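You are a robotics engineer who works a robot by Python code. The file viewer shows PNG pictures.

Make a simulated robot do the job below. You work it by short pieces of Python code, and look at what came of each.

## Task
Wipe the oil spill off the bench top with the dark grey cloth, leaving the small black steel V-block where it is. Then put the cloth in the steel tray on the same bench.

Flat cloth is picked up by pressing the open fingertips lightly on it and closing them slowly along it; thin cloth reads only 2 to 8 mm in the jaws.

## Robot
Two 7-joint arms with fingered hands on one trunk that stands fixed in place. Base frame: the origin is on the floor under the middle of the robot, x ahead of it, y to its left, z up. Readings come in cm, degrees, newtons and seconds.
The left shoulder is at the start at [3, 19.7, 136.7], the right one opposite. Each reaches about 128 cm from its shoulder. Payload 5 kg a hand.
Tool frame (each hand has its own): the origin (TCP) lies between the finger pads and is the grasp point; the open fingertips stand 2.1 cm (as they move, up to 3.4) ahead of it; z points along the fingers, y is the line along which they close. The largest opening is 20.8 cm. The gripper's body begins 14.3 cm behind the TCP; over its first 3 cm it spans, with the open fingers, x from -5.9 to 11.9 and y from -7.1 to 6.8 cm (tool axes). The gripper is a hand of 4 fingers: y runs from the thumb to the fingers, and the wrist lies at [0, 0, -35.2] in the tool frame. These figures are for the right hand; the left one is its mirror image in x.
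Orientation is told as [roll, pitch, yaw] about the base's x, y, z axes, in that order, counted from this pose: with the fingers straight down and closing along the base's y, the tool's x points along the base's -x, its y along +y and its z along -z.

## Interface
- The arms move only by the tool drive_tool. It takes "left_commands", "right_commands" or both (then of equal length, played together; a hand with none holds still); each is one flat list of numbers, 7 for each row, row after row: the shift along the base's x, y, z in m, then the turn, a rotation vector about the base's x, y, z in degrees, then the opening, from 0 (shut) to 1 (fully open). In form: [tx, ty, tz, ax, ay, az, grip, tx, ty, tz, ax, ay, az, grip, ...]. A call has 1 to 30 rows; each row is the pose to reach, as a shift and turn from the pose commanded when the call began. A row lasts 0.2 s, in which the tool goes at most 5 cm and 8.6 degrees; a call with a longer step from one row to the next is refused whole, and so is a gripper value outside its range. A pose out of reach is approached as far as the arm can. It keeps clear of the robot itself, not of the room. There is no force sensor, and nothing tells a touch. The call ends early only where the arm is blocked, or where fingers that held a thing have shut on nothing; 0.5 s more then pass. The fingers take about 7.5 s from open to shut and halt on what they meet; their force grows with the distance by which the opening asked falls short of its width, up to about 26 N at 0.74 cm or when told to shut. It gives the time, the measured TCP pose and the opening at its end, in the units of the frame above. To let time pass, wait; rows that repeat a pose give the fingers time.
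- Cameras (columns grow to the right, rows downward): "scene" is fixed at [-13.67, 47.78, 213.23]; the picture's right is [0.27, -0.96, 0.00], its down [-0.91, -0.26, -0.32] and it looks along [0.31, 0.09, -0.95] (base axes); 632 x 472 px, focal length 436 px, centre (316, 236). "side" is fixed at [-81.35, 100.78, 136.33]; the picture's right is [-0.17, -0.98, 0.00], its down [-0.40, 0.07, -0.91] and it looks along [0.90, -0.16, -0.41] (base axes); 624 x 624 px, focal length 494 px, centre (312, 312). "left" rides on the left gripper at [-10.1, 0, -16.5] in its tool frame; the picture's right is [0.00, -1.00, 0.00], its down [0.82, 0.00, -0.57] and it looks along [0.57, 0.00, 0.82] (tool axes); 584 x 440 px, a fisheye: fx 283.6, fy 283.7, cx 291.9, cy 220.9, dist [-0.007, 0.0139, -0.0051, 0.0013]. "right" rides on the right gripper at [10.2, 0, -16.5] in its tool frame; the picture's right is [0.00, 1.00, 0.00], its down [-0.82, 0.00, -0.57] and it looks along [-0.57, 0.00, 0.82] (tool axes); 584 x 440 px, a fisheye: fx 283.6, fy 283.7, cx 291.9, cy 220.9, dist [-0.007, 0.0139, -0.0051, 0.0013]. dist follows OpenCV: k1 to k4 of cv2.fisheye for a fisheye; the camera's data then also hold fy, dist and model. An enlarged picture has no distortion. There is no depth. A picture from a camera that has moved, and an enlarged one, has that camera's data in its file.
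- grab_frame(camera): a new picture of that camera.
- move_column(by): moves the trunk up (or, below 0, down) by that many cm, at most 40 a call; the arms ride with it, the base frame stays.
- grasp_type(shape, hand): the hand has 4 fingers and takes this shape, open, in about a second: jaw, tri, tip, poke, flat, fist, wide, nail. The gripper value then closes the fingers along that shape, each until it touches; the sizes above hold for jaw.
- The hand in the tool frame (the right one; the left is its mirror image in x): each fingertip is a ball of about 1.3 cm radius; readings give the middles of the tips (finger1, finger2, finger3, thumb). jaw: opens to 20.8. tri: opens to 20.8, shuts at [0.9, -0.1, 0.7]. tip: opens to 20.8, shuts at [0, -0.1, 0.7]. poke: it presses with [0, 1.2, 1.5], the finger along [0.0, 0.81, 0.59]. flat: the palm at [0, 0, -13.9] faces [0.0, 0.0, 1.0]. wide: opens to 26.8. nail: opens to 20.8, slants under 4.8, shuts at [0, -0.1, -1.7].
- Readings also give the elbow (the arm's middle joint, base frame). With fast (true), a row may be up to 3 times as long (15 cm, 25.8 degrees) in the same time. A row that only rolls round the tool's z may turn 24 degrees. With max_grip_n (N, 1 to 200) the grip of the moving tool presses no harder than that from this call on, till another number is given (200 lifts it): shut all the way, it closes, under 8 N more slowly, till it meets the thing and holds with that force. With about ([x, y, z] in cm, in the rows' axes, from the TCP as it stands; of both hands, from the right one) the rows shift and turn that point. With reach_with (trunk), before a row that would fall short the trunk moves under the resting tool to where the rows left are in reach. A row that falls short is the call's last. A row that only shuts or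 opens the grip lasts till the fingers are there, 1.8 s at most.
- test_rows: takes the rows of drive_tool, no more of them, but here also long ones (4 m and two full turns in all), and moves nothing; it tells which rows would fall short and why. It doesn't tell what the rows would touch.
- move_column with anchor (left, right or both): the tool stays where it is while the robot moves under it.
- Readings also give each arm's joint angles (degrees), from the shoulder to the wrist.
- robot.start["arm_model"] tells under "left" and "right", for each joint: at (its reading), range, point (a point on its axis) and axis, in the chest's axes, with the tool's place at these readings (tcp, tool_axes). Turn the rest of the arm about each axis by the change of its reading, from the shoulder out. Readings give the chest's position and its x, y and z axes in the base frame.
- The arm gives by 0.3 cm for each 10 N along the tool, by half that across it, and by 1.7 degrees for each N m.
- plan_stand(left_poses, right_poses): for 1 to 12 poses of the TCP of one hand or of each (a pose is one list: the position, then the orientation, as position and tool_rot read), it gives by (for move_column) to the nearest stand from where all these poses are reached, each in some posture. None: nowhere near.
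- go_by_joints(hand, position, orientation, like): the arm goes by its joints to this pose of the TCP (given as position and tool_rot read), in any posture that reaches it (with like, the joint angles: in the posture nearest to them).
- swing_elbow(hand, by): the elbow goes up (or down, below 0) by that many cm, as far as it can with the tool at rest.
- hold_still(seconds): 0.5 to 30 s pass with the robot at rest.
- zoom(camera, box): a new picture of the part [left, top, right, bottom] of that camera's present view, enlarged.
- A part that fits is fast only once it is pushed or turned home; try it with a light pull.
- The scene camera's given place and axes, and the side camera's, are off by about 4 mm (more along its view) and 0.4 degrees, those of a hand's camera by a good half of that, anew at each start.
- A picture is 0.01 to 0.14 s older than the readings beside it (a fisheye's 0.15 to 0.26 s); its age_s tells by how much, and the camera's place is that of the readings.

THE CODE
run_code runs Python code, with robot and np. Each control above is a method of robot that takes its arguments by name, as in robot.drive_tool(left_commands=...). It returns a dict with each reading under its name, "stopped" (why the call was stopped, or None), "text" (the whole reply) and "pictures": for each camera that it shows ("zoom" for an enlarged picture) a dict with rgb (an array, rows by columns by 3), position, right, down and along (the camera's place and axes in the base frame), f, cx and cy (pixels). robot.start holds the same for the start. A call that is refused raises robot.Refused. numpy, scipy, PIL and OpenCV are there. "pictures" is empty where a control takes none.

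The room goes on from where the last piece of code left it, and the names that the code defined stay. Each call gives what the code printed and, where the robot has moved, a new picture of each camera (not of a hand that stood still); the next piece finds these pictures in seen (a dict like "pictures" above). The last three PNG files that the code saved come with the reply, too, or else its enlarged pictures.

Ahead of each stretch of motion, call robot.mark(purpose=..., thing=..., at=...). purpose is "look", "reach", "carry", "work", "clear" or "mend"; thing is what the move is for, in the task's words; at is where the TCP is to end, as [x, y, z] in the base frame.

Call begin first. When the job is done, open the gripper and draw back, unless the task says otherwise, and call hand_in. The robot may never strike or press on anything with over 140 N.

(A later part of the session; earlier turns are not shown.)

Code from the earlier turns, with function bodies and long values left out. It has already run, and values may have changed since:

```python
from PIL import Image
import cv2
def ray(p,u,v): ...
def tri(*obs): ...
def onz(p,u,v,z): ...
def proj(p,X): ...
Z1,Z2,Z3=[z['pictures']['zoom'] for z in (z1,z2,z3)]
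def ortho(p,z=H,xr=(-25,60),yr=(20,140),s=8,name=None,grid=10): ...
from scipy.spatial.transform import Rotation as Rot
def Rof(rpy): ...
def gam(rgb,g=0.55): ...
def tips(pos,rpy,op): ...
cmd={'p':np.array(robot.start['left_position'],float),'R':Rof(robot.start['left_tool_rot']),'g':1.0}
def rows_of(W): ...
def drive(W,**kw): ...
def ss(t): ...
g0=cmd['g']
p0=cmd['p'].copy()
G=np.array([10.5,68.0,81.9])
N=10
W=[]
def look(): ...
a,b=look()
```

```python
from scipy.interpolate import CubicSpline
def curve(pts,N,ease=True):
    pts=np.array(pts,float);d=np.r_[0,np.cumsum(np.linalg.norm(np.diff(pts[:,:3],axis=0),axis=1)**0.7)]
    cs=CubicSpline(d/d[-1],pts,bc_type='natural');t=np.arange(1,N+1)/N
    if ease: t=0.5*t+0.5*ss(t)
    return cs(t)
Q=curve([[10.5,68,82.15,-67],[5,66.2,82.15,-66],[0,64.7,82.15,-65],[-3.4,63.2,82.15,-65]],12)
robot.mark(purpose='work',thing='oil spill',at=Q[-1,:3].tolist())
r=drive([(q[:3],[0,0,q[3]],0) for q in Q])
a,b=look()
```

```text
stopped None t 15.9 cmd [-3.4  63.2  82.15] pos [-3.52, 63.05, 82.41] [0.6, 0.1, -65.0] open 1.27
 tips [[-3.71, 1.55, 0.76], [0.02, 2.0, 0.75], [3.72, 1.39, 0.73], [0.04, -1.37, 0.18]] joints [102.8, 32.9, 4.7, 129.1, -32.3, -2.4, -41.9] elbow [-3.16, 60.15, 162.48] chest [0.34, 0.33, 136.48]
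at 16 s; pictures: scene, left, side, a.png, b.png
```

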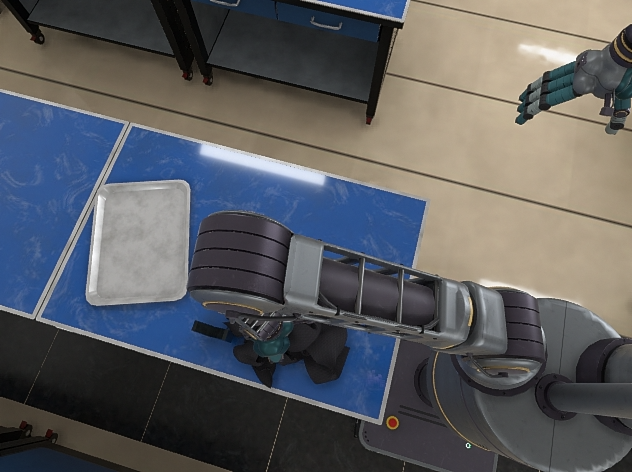

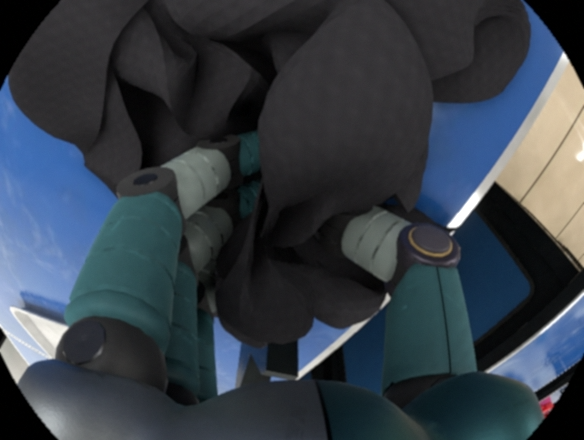

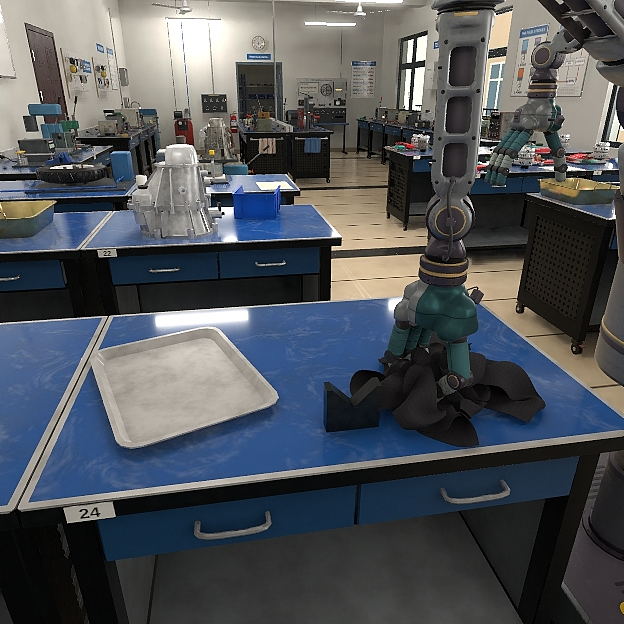

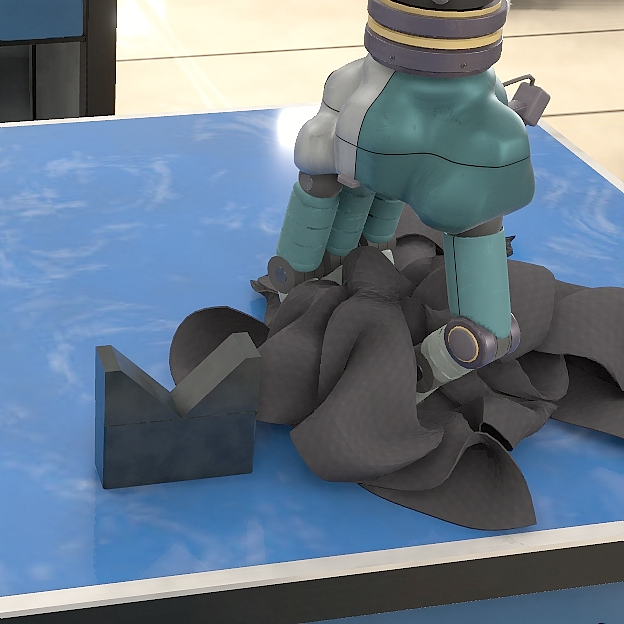

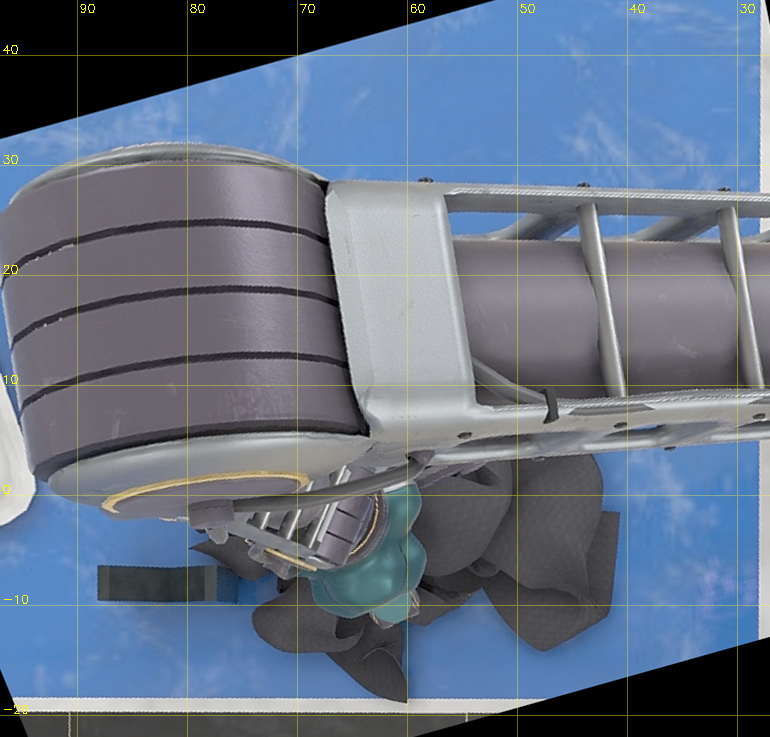

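```python
z=82.15
Q=curve([[-3.4,63.2,z,-65],[-2.2,61.6,z,-65],[2,62.2,z,-65],[5,64.6,z,-65],[3.5,67.2,z,-65],[0.3,65.6,z,-63],[-2.6,64.0,z,-63],[-1.5,63.2,z,-63],[3,65.3,z,-64],[11,68.5,z,-66],[21,72,z+0.3,-68]],30)
print(Q.round(1))
robot.mark(purpose='work',thing='oil spill',at=Q[-1,:3].tolist())
r=drive([(q[:3],[0,0,q[3]],0) for q in Q])
a,b=look()
c=robot.zoom(camera='scene',box=[170,260,330,380])['pictures']['zoom']
d=robot.zoom(camera='side',box=[300,340,460,460])['pictures']['zoom']
Image.fromarray(np.vstack([np.hstack([Z1['rgb'][:,:624],c['rgb'][:,:624]]),np.hstack([Z2['rgb'],d['rgb']])])).save('c.png')
```

```text
[[ -3.1  62.6  82.1 -65. ]
 [ -2.7  62.   82.1 -65. ]
 [ -2.   61.5  82.2 -65. ]
 [ -1.   61.4  82.2 -65. ]
 [  0.3  61.6  82.2 -65. ]
 [  1.8  62.1  82.2 -65. ]
 [  3.3  62.8  82.1 -65. ]
 [  4.6  63.7  82.1 -64.9]
 [  5.   65.   82.2 -65. ]
 [  4.4  66.5  82.2 -65.2]
 [  3.2  67.2  82.1 -64.8]
 [  1.8  66.6  82.1 -63.8]
 [  0.1  65.5  82.2 -63. ]
 [ -1.8  64.7  82.2 -62.8]
 [ -2.6  63.9  82.1 -63. ]
 [ -1.5  63.2  82.2 -63. ]
 [  0.1  63.5  82.2 -63.2]
 [  1.8  64.5  82.2 -63.7]
 [  3.6  65.7  82.1 -64.2]
 [  5.5  66.6  82.1 -64.7]
 [  7.4  67.3  82.1 -65.2]
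 [  9.2  67.9  82.1 -65.6]
 [ 11.1  68.5  82.2 -66. ]
 [ 12.8  69.1  82.2 -66.4]
 [ 14.5  69.7  82.2 -66.7]
 [ 16.1  70.2  82.3 -67.1]
 [ 17.5  70.8  82.3 -67.3]
 [ 18.9  71.2  82.4 -67.6]
 [ 20.   71.6  82.4 -67.8]
 [ 21.   72.   82.4 -68. ]]
stopped None t 22.8 cmd [21.   72.   82.45] pos [20.57, 71.89, 82.64] [-0.3, -0.4, -67.9] open 1.26
 tips [[-3.71, 1.51, 0.71], [0.02, 2.0, 0.75], [3.72, 1.39, 0.73], [0.04, -1.37, 0.18]] joints [70.7, 36.0, -2.4, 113.2, -20.8, 12.7, -30.5] elbow [13.22, 60.12, 160.44] chest [0.35, 0.25, 136.47]
at 23 s; pictures: scene, left, side, a.png, b.png, c.png
```

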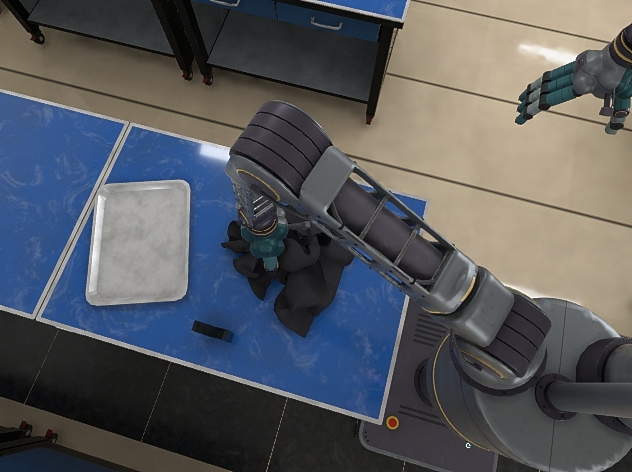

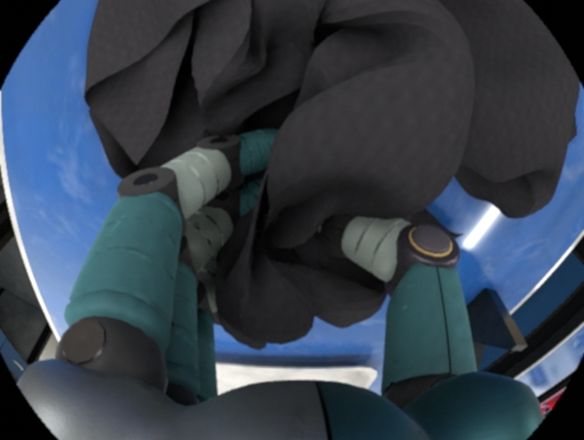

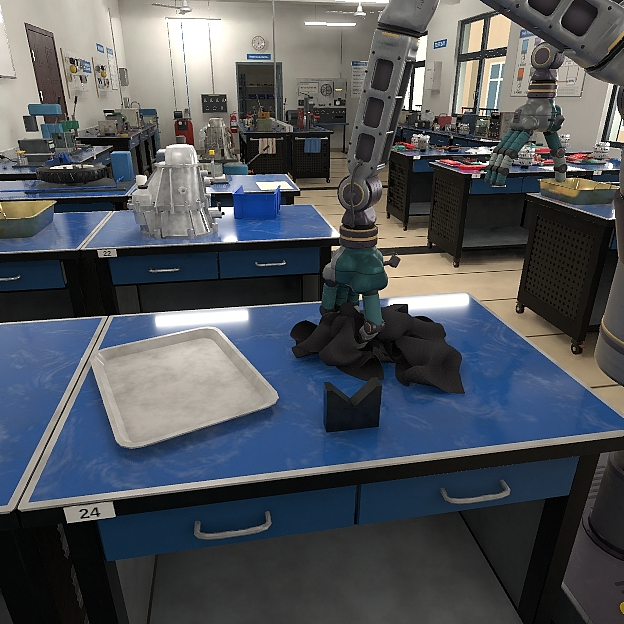

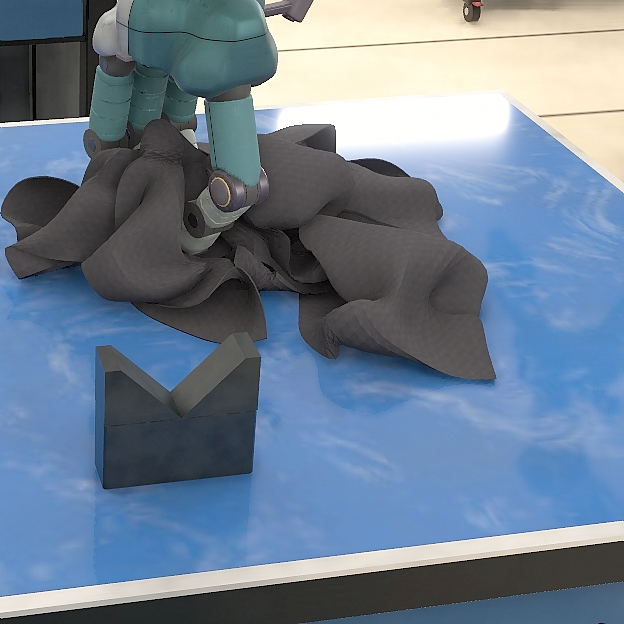

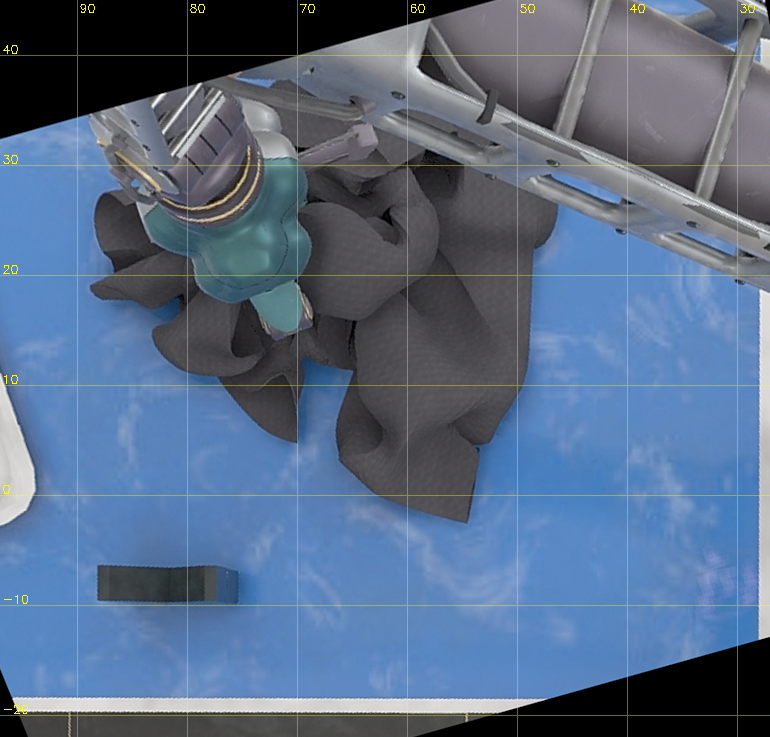

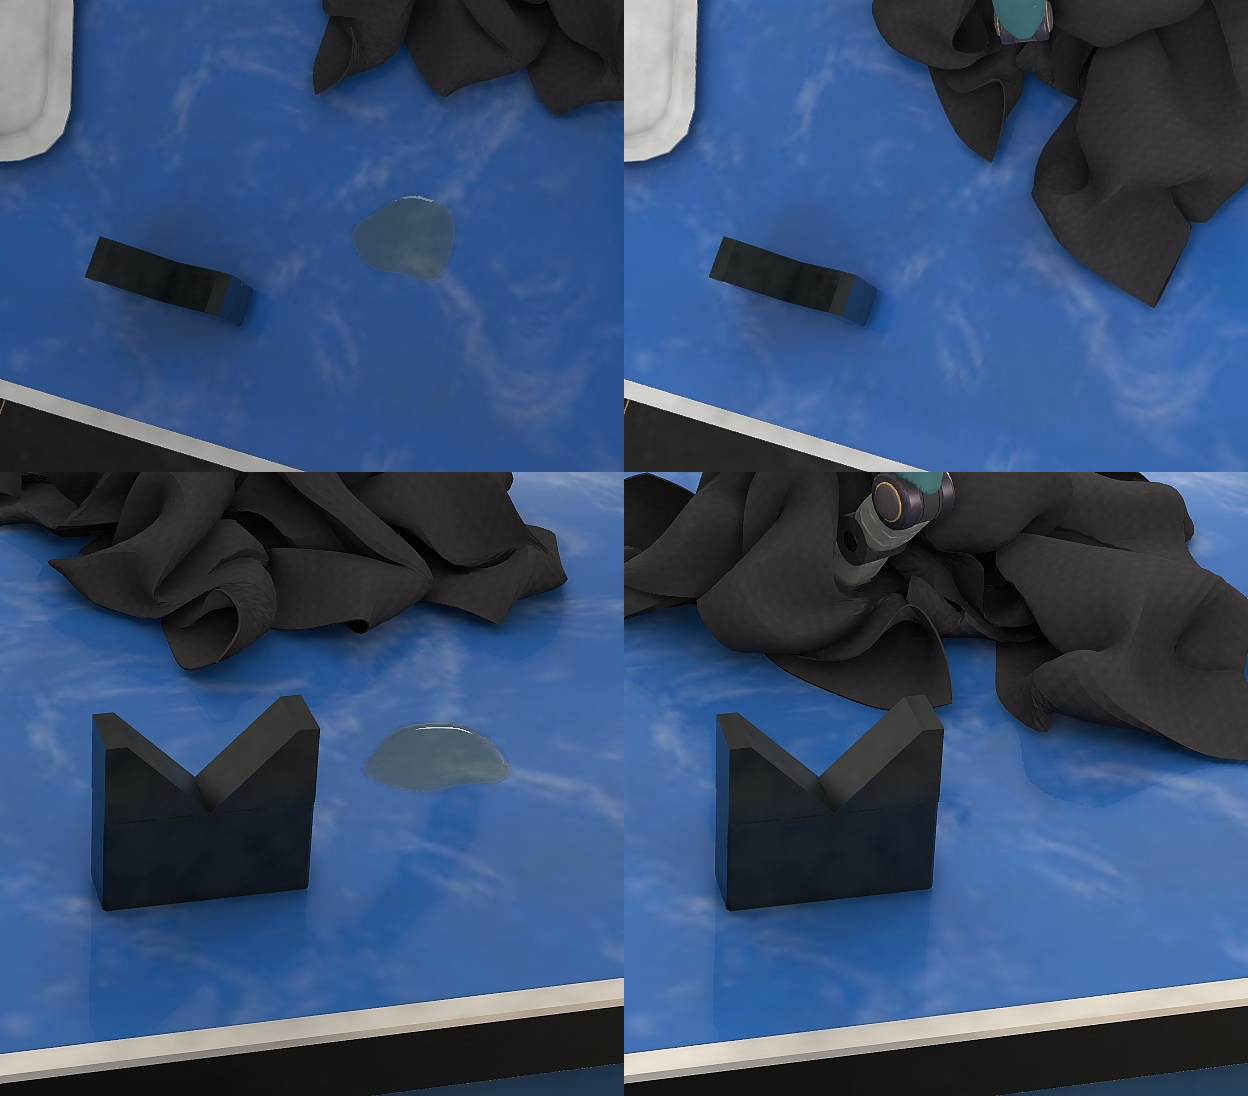

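```python
Q=curve([[21,72,82.45,0,-68],[20.7,72.5,95,2,-68],[20,75,115,12,-69],[19,83,135,24,-71]],20)
W=[(q[:3],[0,q[3],q[4]],0) for q in Q]
print(robot.test_rows(left_commands=rows_of(W))['text'])
for pitch in (30,35,40):
  for zt in (135,142):
    W2=W+[([16,98,zt],[0,30,-71],0),([12.5,113,zt],[0,pitch,-71],0),([12.5,113,120],[0,pitch,-71],0),([12.5,115,100],[0,25,-71],0),([12.5,115,88],[0,20,-71],0)]
    print(pitch,zt,robot.test_rows(left_commands=rows_of(W2))['text'])
```

```text
every row is in reach
left fingertips at the last pose, as now bent (base frame): [[21.1, 80.4, 132.9], [20.5, 83.8, 134.4], [18.8, 86.8, 135.9], [17.3, 82.5, 134.9]]
30 135 every row is in reach
left fingertips at the last pose, as now bent (base frame): [[14.7, 112.3, 86.2], [14.0, 115.8, 87.3], [12.3, 118.8, 88.7], [10.9, 114.5, 87.9]]
30 142 every row is in reach
left fingertips at the last pose, as now bent (base frame): [[14.7, 112.3, 86.2], [14.0, 115.8, 87.3], [12.3, 118.8, 88.7], [10.9, 114.5, 87.9]]
35 135 every row is in reach
left fingertips at the last pose, as now bent (base frame): [[14.7, 112.3, 86.2], [14.0, 115.8, 87.3], [12.3, 118.8, 88.7], [10.9, 114.5, 87.9]]
35 142 every row is in reach
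left fingertips at the last pose, as now bent (base frame): [[14.7, 112.3, 86.2], [14.0, 115.8, 87.3], [12.3, 118.8, 88.7], [10.9, 114.5, 87.9]]
40 135 every row is in reach
left fingertips at the last pose, as now bent (base frame): [[14.7, 112.3, 86.2], [14.0, 115.8, 87.3], [12.3, 118.8, 88.7], [10.9, 114.5, 87.9]]
40 142 every row is in reach
left fingertips at the last pose, as now bent (base frame): [[14.7, 112.3, 86.2], [14.0, 115.8, 87.3], [12.3, 118.8, 88.7], [10.9, 114.5, 87.9]]
at 23 s; pictures: scene, side
```

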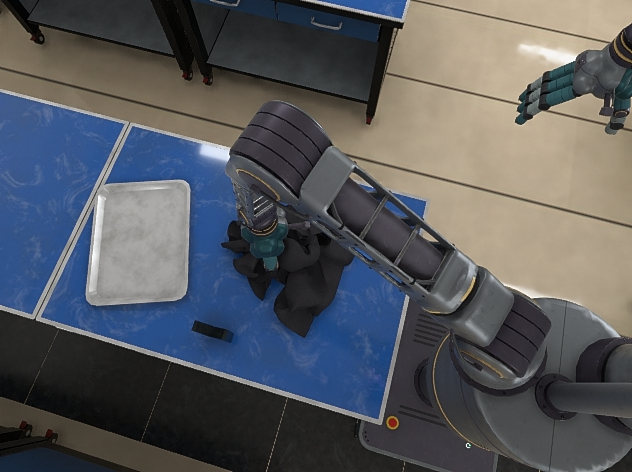

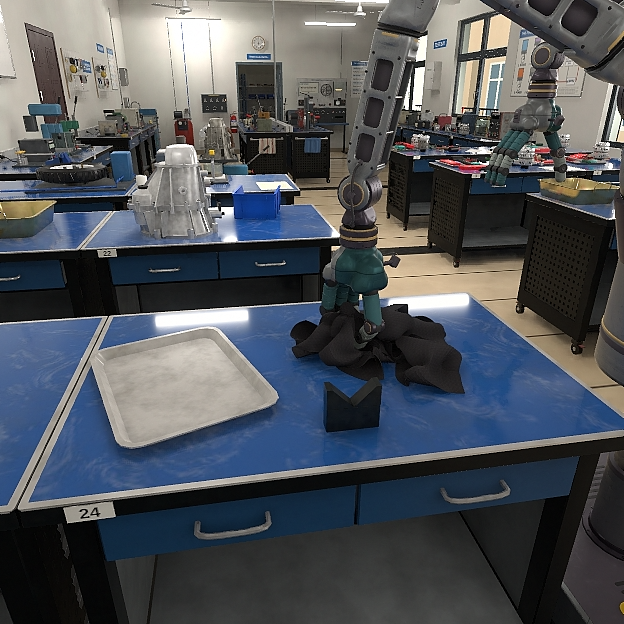

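```python
Q=curve([[21,72,82.45,0,-68],[20.7,72.5,95,2,-68],[20,75,114,11,-69],[19,83,132,22,-71]],20)
W=[(q[:3],[0,q[3],q[4]],0) for q in Q]
robot.mark(purpose='carry',thing='dark grey cloth',at=Q[-1,:3].tolist())
r=drive(W)
c=robot.zoom(camera='scene',box=[170,260,330,380])['pictures']['zoom']
d=robot.zoom(camera='side',box=[300,340,460,460])['pictures']['zoom']
Image.fromarray(np.vstack([np.hstack([Z1['rgb'][:,:624],c['rgb'][:,:624]]),np.hstack([Z2['rgb'],d['rgb']])])).save('c.png')
a=robot.zoom(camera='side',box=[160,80,480,400])['pictures']['zoom']
Image.fromarray(gam(a['rgb'],.7)).save('a.png')
```

```text
stopped None t 27.8 cmd [ 19.  83. 132.] pos [18.76, 83.07, 131.91] [0.2, 21.7, -70.8] open 1.27
 tips [[-3.71, 1.51, 0.71], [0.11, 2.01, 0.9], [3.72, 1.39, 0.73], [0.04, -1.37, 0.18]] joints [60.2, -7.2, -2.3, 107.8, -32.4, 49.4, -27.3] elbow [2.36, 34.94, 182.0] chest [0.34, 0.24, 136.42]
at 30 s; pictures: scene, left, side, c.png, a.png
```

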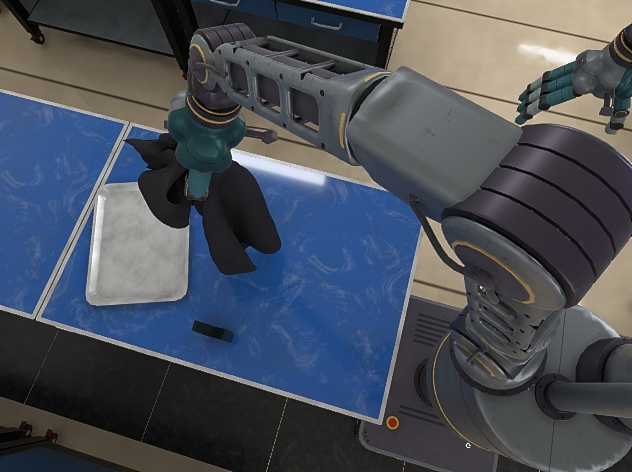

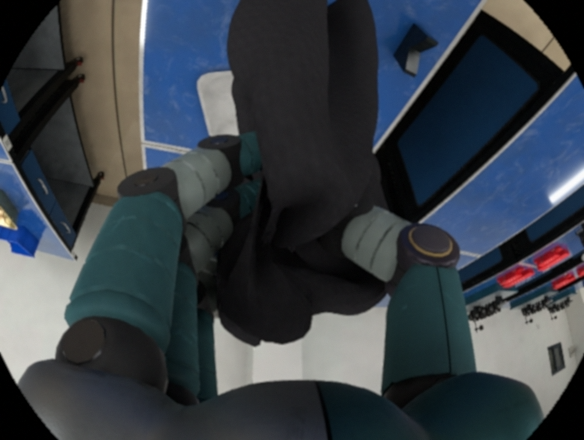

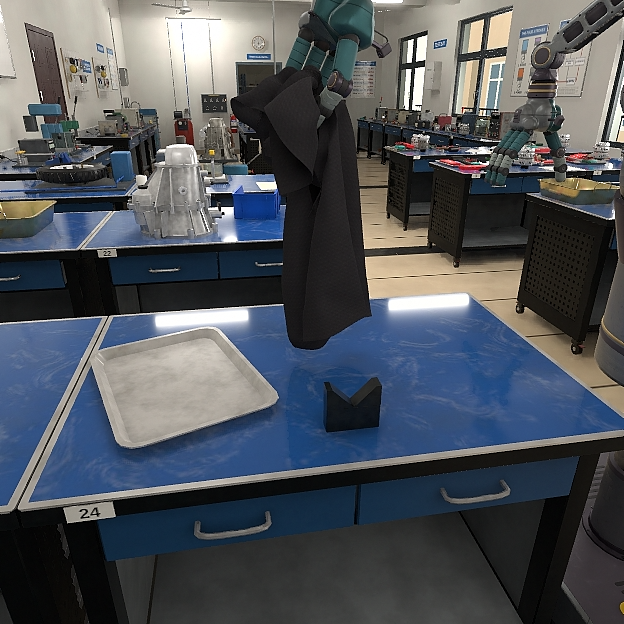

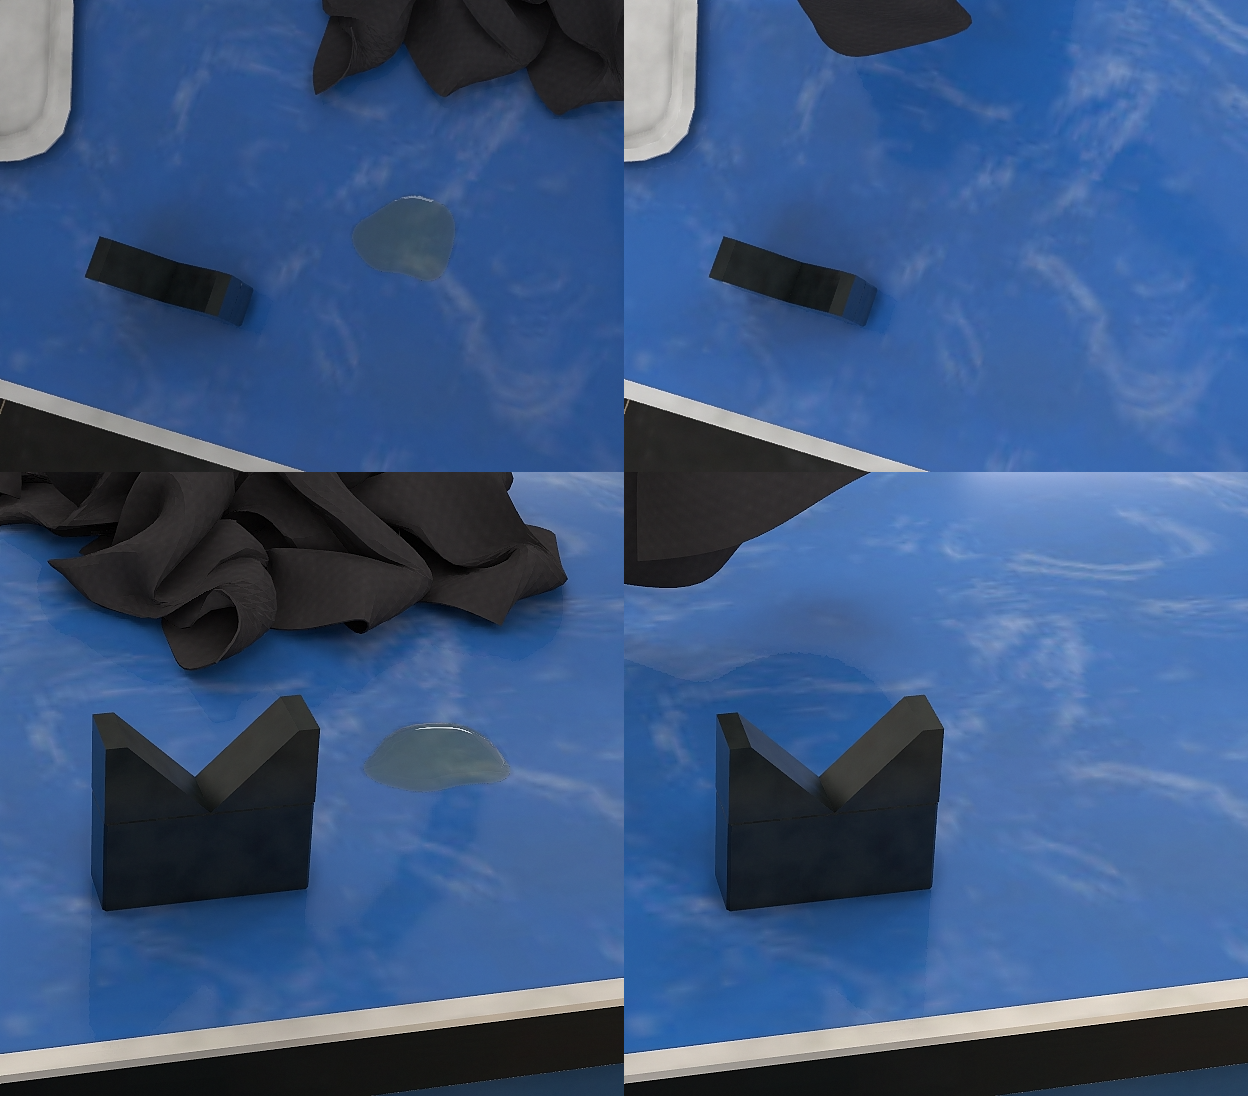

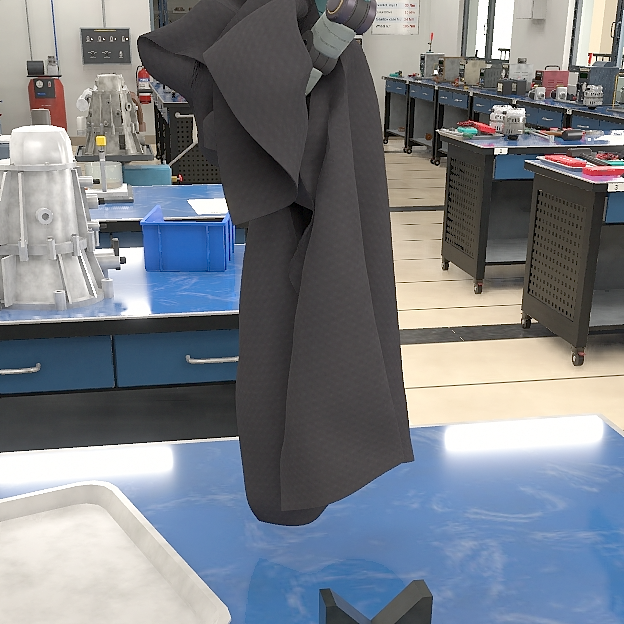

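```python
s1=robot.zoom(camera='scene',box=[225,280,331,360])['pictures']['zoom']
s2=robot.zoom(camera='scene',box=[180,170,430,420])['pictures']['zoom']
Image.fromarray(np.hstack([s1['rgb'],s2['rgb']])).save('a.png') if s1['rgb'].shape[0]==s2['rgb'].shape[0] else print(s1['rgb'].shape,s2['rgb'].shape)
s3=robot.zoom(camera='scene',box=[100,110,320,290])['pictures']['zoom']
s4=robot.zoom(camera='side',box=[160,50,490,380])['pictures']['zoom']
Image.fromarray(gam(s3['rgb'],.55)).save('b.png');Image.fromarray(gam(s4['rgb'],.55)).save('c.png')
```

```text
at 30 s; pictures: a.png, b.png, c.png
```

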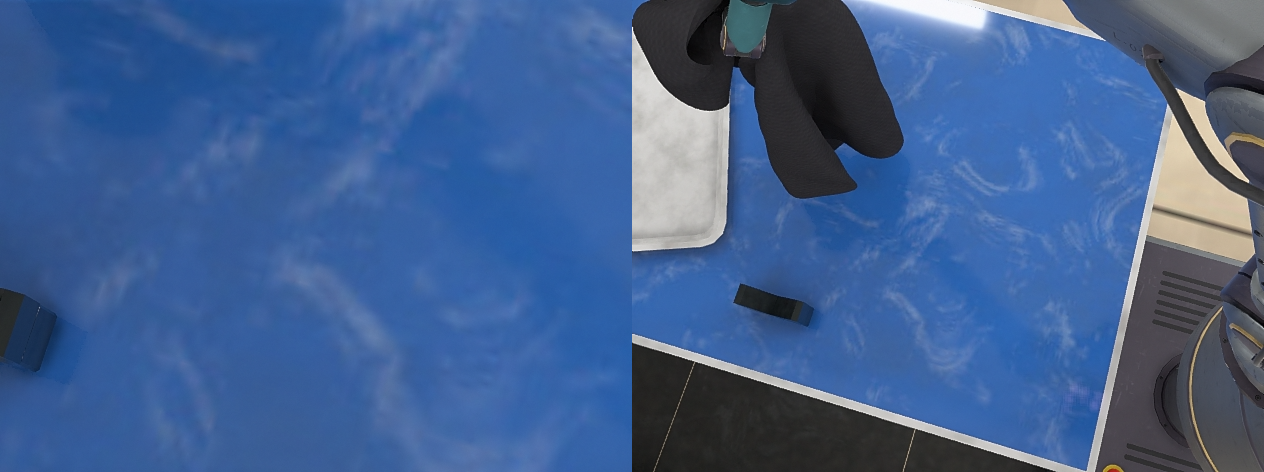

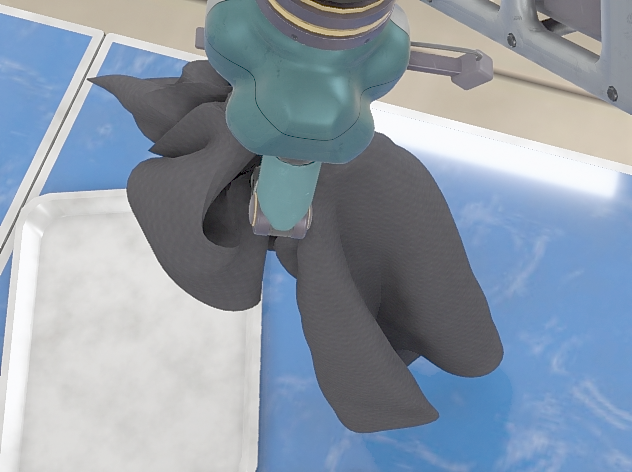

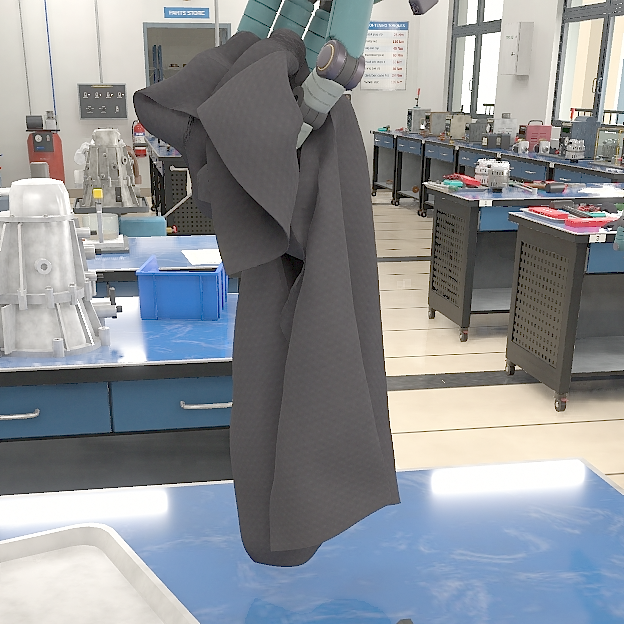

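```python
for A in [(350,430),(438,416),(502,360),(470,376),(408,364)]:
    for B in [(271,550),(400,502),(290,566),(320,545),(245,550)]:
        X,e=tri((s3,*A),(s4,*B))
        if e[0]<1.5: print(A,B,X,e)
print(tri((s3,87,79),(s4,134,95)),tri((s3,130,180),(s4,197,110)),tri((s3,255,305),(s4,288,250)))
# visual hull from the two fixed cameras and the hand camera
def mask(p):
    im=cv2.GaussianBlur(p['rgb'],(3,3),0).astype(int);return (im.max(2)<75)&(im[...,2]-im[...,0]<14)
poly3=np.array([(87,79),(190,62),(260,60),(380,130),(425,165),(470,270),(503,355),(480,376),(420,357),(408,366),(438,416),(355,432),(320,390),(297,300),(270,250),(258,308),(200,300),(150,255),(127,190),(150,140)])
poly4=np.array([(134,95),(240,32),(300,35),(350,95),(372,190),(400,502),(320,545),(300,566),(255,562),(238,530),(230,450),(240,280),(197,190),(185,145),(150,135)])
def pm(p,poly):
    m=np.zeros(p['rgb'].shape[:2],np.uint8);cv2.fillPoly(m,[poly.astype(np.int32)],1);return m>0
m3,m4=pm(s3,poly3),pm(s4,poly4)
def inm(p,m,X):
    uv=proj(p,X).round().astype(int);ok=(uv[:,0]>=0)&(uv[:,1]>=0)&(uv[:,0]<m.shape[1])&(uv[:,1]<m.shape[0])
    o=np.zeros(len(X),bool);o[ok]=m[uv[ok,1],uv[ok,0]];return o
xs,ys=np.meshgrid(np.arange(-5,45,.5),np.arange(60,110,.5))
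for z in (80,82,84,86,88,92,100,110,120,128,134):
    X=np.stack([xs.ravel(),ys.ravel(),np.full(xs.size,z)],1);k=inm(s3,m3,X)&inm(s4,m4,X)
    if k.any(): print(z,X[k].min(0)[:2],X[k].max(0)[:2])
Image.fromarray(gam(robot.grab_frame(camera='left')['pictures']['left']['rgb'])).resize((1168,880)).save('a.png')
```

```text
(350, 430) (290, 566) [ 8.61 83.69 86.53] [1.01, 1.01]
(350, 430) (320, 545) [ 7.59 81.64 89.93] [0.13, 0.13]
(438, 416) (400, 502) [11.01 71.97 92.88] [0.36, 0.36]
(502, 360) (400, 502) [20.48 68.44 88.17] [0.18, 0.18]
(470, 376) (400, 502) [16.82 70.32 90.23] [0.55, 0.55]
(408, 364) (290, 566) [19.41 81.55 80.51] [1.23, 1.23]
(408, 364) (320, 545) [17.92 79.32 84.5 ] [0.05, 0.05]
(array([ 20.77,  98.38, 134.97]), [0.09, 0.09]) (array([ 14.1 ,  92.62, 133.67]), [0.04, 0.04]) (array([ 10.39,  84.63, 121.12]), [0.05, 0.05])
80 [21.5 74.5] [44.5 87.5]
82 [17.5 73. ] [44. 88.]
84 [14.  71.5] [43.5 88.5]
86 [10.5 70. ] [43.  88.5]
88 [ 8.5 68.5] [42.5 89. ]
92 [ 7.5 69. ] [41.  89.5]
100 [ 6. 70.] [38.5 89.5]
110 [ 4.5 71. ] [35.  89.5]
120 [ 5.  72.5] [32. 90.]
128 [ 8.  73.5] [29.5 93. ]
134 [ 6.5 75.5] [26.5 98. ]
at 30 s; pictures: a.png
```

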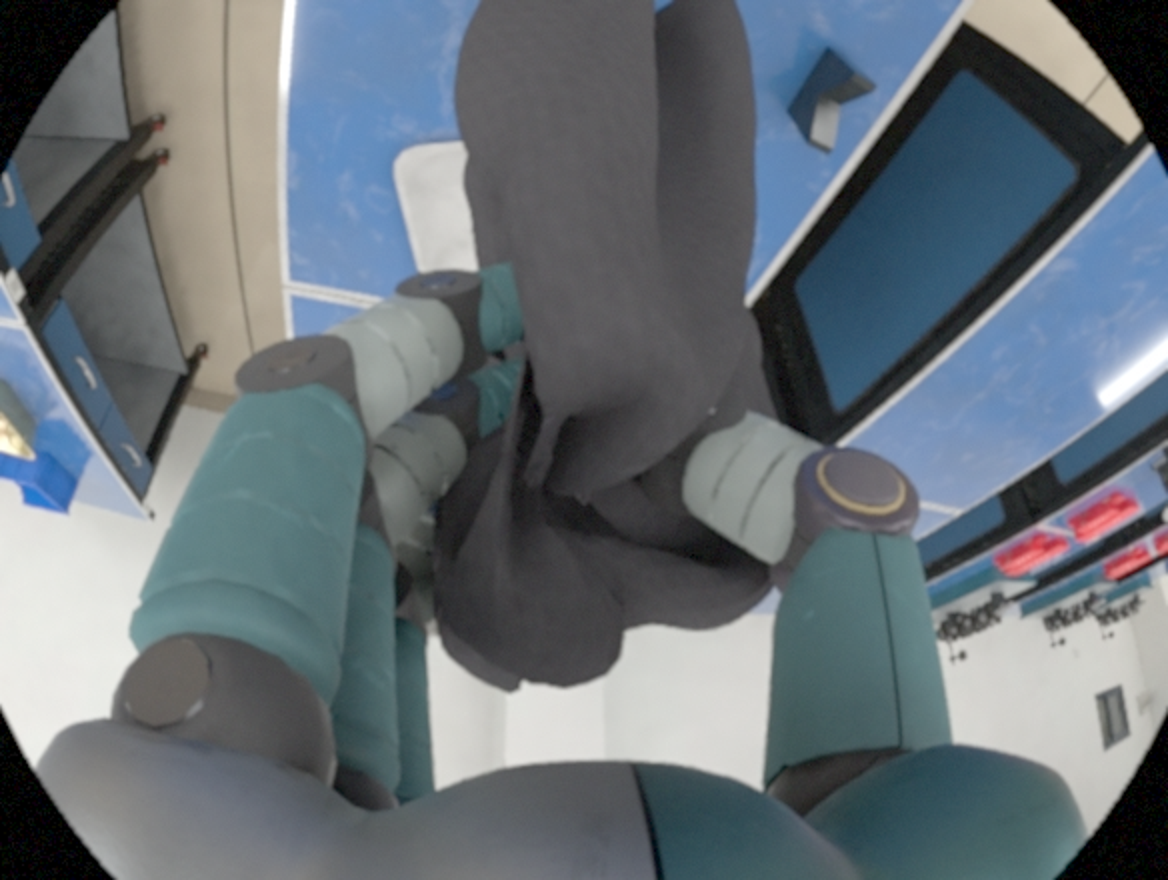

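```python
TC=np.array([12.5,112.8,0]);U=np.array([.945,.326,0]);V=np.array([-.326,.945,0])
def tp(u,v,z): return TC+u*U+v*V+np.array([0,0,z])
def uv_(X): return np.array([(np.array(X)-TC)@U,(np.array(X)-TC)@V,np.array(X)[...,2]]).T.round(1)
def ori(tilt,yaw): return (Rot.from_rotvec(np.radians(tilt)*U)*Rof([0,0,yaw])).as_euler('xyz',degrees=True).tolist()
G=tp(-11,0,136)
Q=curve([[19,83,132,22,-71],[14.5,96,137,24,-30],list(G)+[26,12]],20)
W=[(q[:3],ori(q[3],q[4]),0) for q in Q]
t=robot.test_rows(left_commands=rows_of(W+[(tp(-9,0,126),ori(25,12),0),(tp(7,0,108),ori(22,12),0),(tp(-2,0,89),ori(18,12),0)]))['text'];print(t)
if t.startswith('every row'):
    robot.mark(purpose='carry',thing='dark grey cloth',at=G.round(1).tolist())
    r=drive(W)
    def look2():
        s=robot.zoom(camera='scene',box=[0,130,260,340])['pictures']['zoom']
        d=robot.zoom(camera='side',box=[20,170,320,470])['pictures']['zoom']
        Image.fromarray(gam(s['rgb'],.6)).save('a.png');Image.fromarray(gam(d['rgb'],.6)).save('b.png');return s,d
    s,d=look2()
```

```text
every row is in reach
left fingertips at the last pose, as now bent (base frame): [[13.6, 114.4, 88.7], [9.8, 114.1, 88.8], [6.4, 112.7, 89.0], [10.6, 110.8, 88.5]]
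stopped None t 35.4 cmd [  2.11 109.21 136.  ] pos [1.87, 108.91, 136.33] [26.1, 3.0, 12.5] open 1.21
 tips [[-3.71, 1.51, 0.71], [0.11, 2.01, 0.9], [3.72, 1.39, 0.73], [0.04, -1.37, 0.18]] joints [77.9, 13.9, -11.8, 69.4, -8.2, 52.3, 17.6] elbow [5.34, 49.72, 174.13] chest [0.42, 0.37, 136.48]
at 37 s; pictures: scene, left, side, a.png, b.png
```

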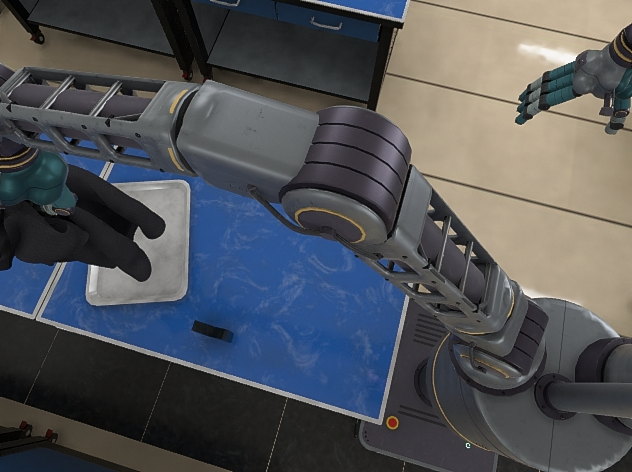

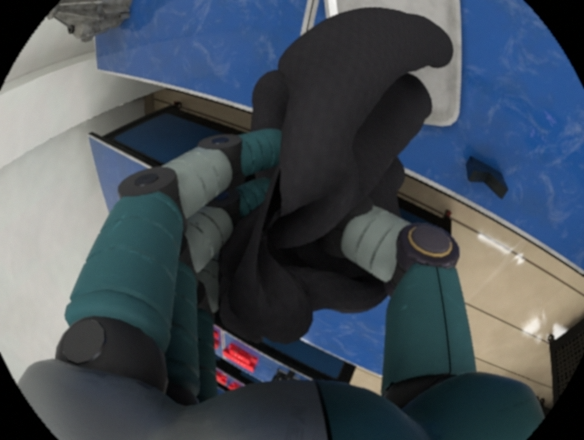

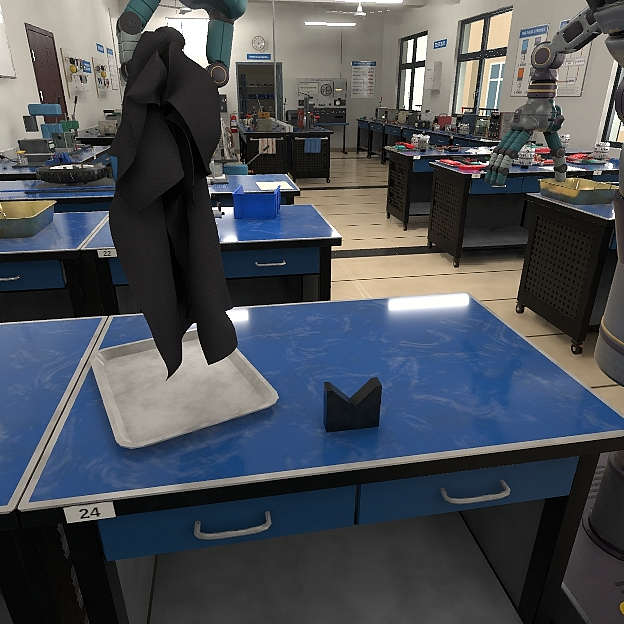

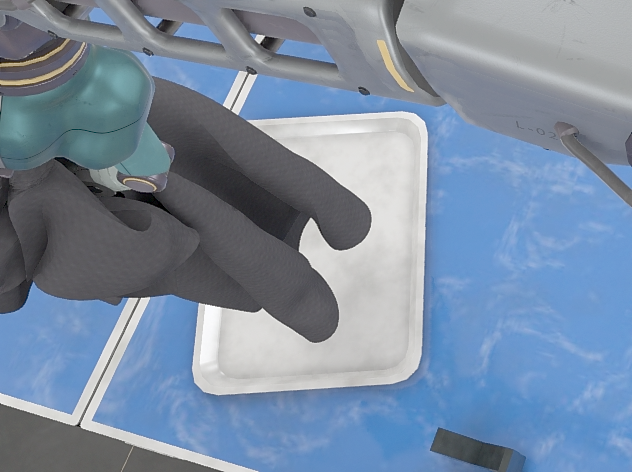

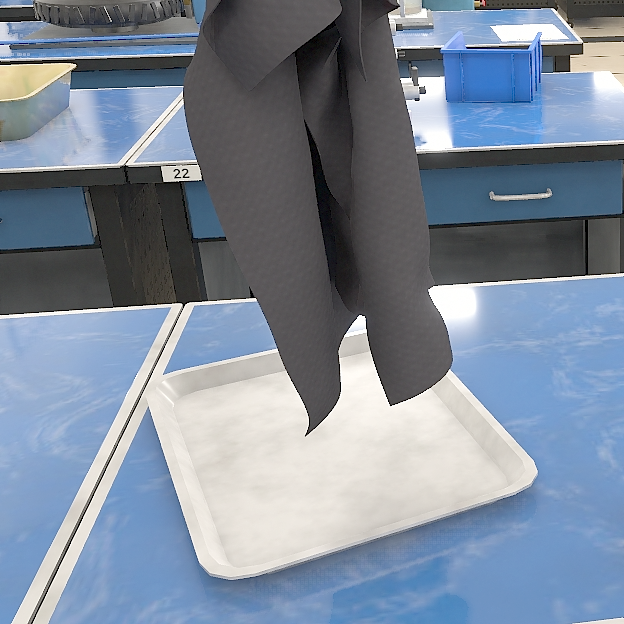

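```python
for A in [(262,309),(320,342),(338,315),(371,215),(345,250),(298,250)]:
    for B in [(305,436),(390,405),(452,365),(430,287),(360,315)]:
        X,e=tri((s,*A),(d,*B))
        if e[0]<1.3: print(A,B,X,e,uv_(X))
Lh=seen['left']
print([ (uv_(X),e) for X,e in [tri((s,350,248),(Lh,445,66)),tri((s,335,325),(Lh,431,105))]])
```

```text
(262, 309) (305, 436) [  1.46 113.8   87.09] [0.07, 0.07] [-10.1   4.5  87.1]
(262, 309) (360, 315) [3.0000e-02 1.0761e+02 9.9220e+01] [0.21, 0.21] [-13.5  -0.8  99.2]
(320, 342) (452, 365) [ -1.51 100.7   94.85] [0.35, 0.35] [-17.2  -6.9  94.8]
(338, 315) (452, 365) [  2.52 100.74  92.78] [0.42, 0.42] [-13.4  -8.1  92.8]
(371, 215) (390, 405) [ 19.42 107.68  79.66] [0.44, 0.44] [ 4.9 -7.1 79.7]
(371, 215) (430, 287) [ 15.93 101.73  94.51] [0.27, 0.27] [ -0.4 -11.6  94.5]
(345, 250) (390, 405) [ 12.62 107.33  83.56] [0.55, 0.55] [-1.7 -5.2 83.6]
(345, 250) (430, 287) [ 10.05 101.78  97.11] [0.13, 0.13] [-5.9 -9.6 97.1]
(298, 250) (305, 436) [ 11.47 115.44  81.18] [0.01, 0.01] [-0.1  2.8 81.2]
(298, 250) (360, 315) [  8.83 108.41  95.24] [0.16, 0.16] [-4.9 -3.  95.2]
[(array([ -5.1, -10.6,  96.6]), [0.66, 0.66]), (array([-13.6,  -8. ,  92.1]), [0.95, 0.95])]
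at 37 s; pictures: none, as the robot has not moved
```

```python
Q=curve([list(cmd['p'])+[26,12],list(tp(-8.5,2.3,128))+[25,12],list(tp(-5,2.3,119))+[24,12],list(tp(3,1,106))+[22,12]],16)
W=[(q[:3],ori(q[3],q[4]),0) for q in Q]
robot.mark(purpose='carry',thing='dark grey cloth',at=Q[-1,:3].round(1).tolist())
r=drive(W);s,d=look2()
```

```text
stopped None t 41.4 cmd [ 15.01 114.72 106.  ] pos [14.81, 114.47, 105.96] [22.1, 2.8, 12.8] open 1.21
 tips [[-3.71, 1.51, 0.71], [0.11, 2.01, 0.9], [3.72, 1.39, 0.73], [0.04, -1.37, 0.18]] joints [71.4, 39.3, -12.9, 62.4, -10.0, 40.1, 30.4] elbow [12.88, 61.65, 158.03] chest [0.28, 0.44, 136.5]
at 43 s; pictures: scene, left, side, a.png, b.png
```

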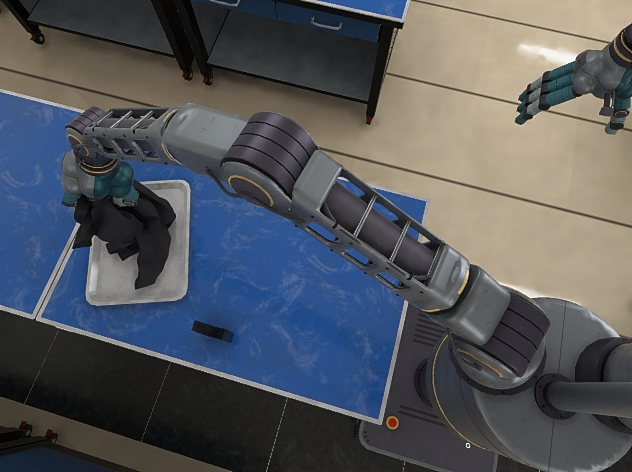

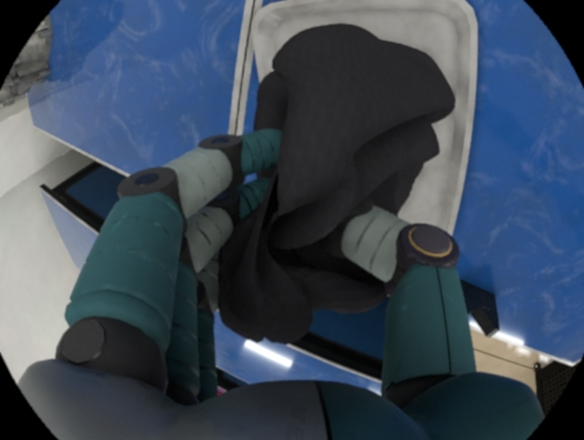

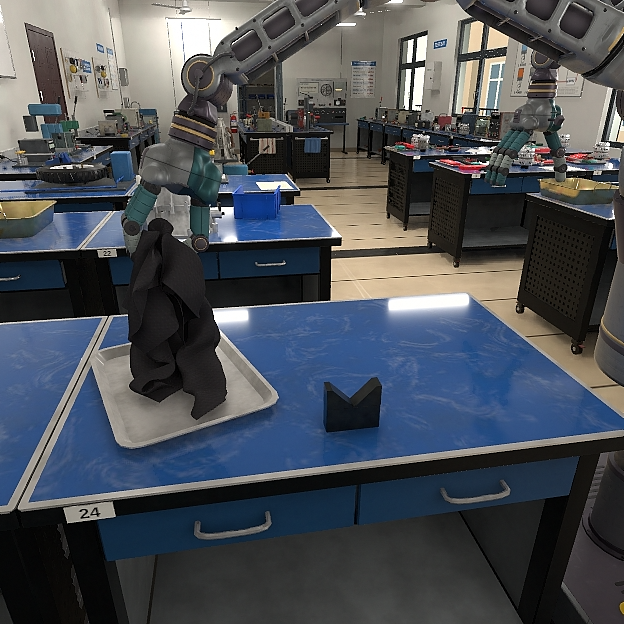

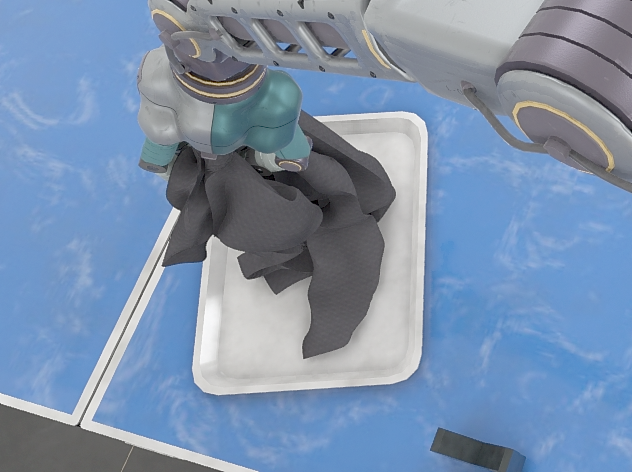

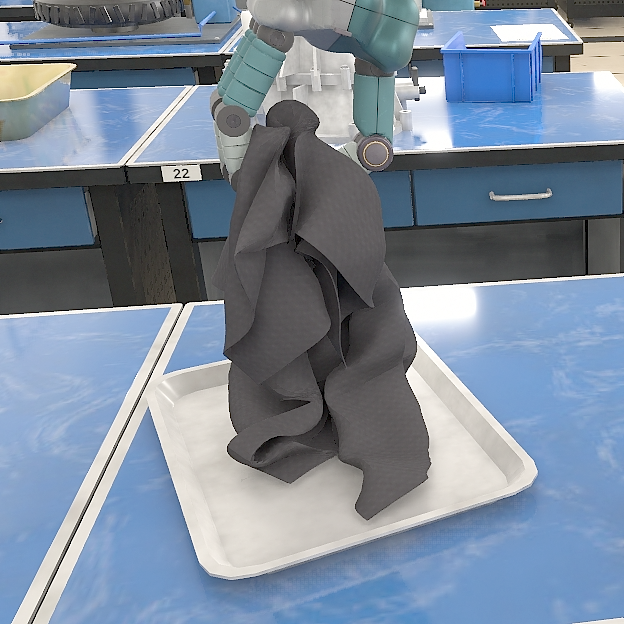

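```python
Q=curve([list(cmd['p'])+[22,12],list(tp(2,0.8,97))+[20,12],list(tp(-0.5,0.5,88.5))+[18,12]],11)
W=[(q[:3],ori(q[3],q[4]),0) for q in Q]
print(robot.test_rows(left_commands=rows_of(W))['text'])
robot.mark(purpose='carry',thing='dark grey cloth',at=Q[-1,:3].round(1).tolist())
r=drive(W);s,d=look2()
```

```text
every row is in reach
left fingertips at the last pose, as now bent (base frame): [[14.8, 115.4, 88.2], [11.1, 115.1, 88.3], [7.6, 113.7, 88.5], [11.8, 111.7, 88.0]]
stopped None t 45.9 cmd [ 11.86 113.11  88.5 ] pos [11.72, 113.04, 88.59] [18.2, 2.2, 12.5] open 1.21
 tips [[-3.71, 1.51, 0.71], [0.11, 2.01, 0.9], [3.72, 1.39, 0.73], [0.04, -1.37, 0.18]] joints [76.8, 52.0, -10.3, 58.6, -6.2, 33.8, 26.8] elbow [11.38, 65.81, 147.65] chest [0.28, 0.44, 136.5]
at 46 s; pictures: scene, left, side, a.png, b.png
```

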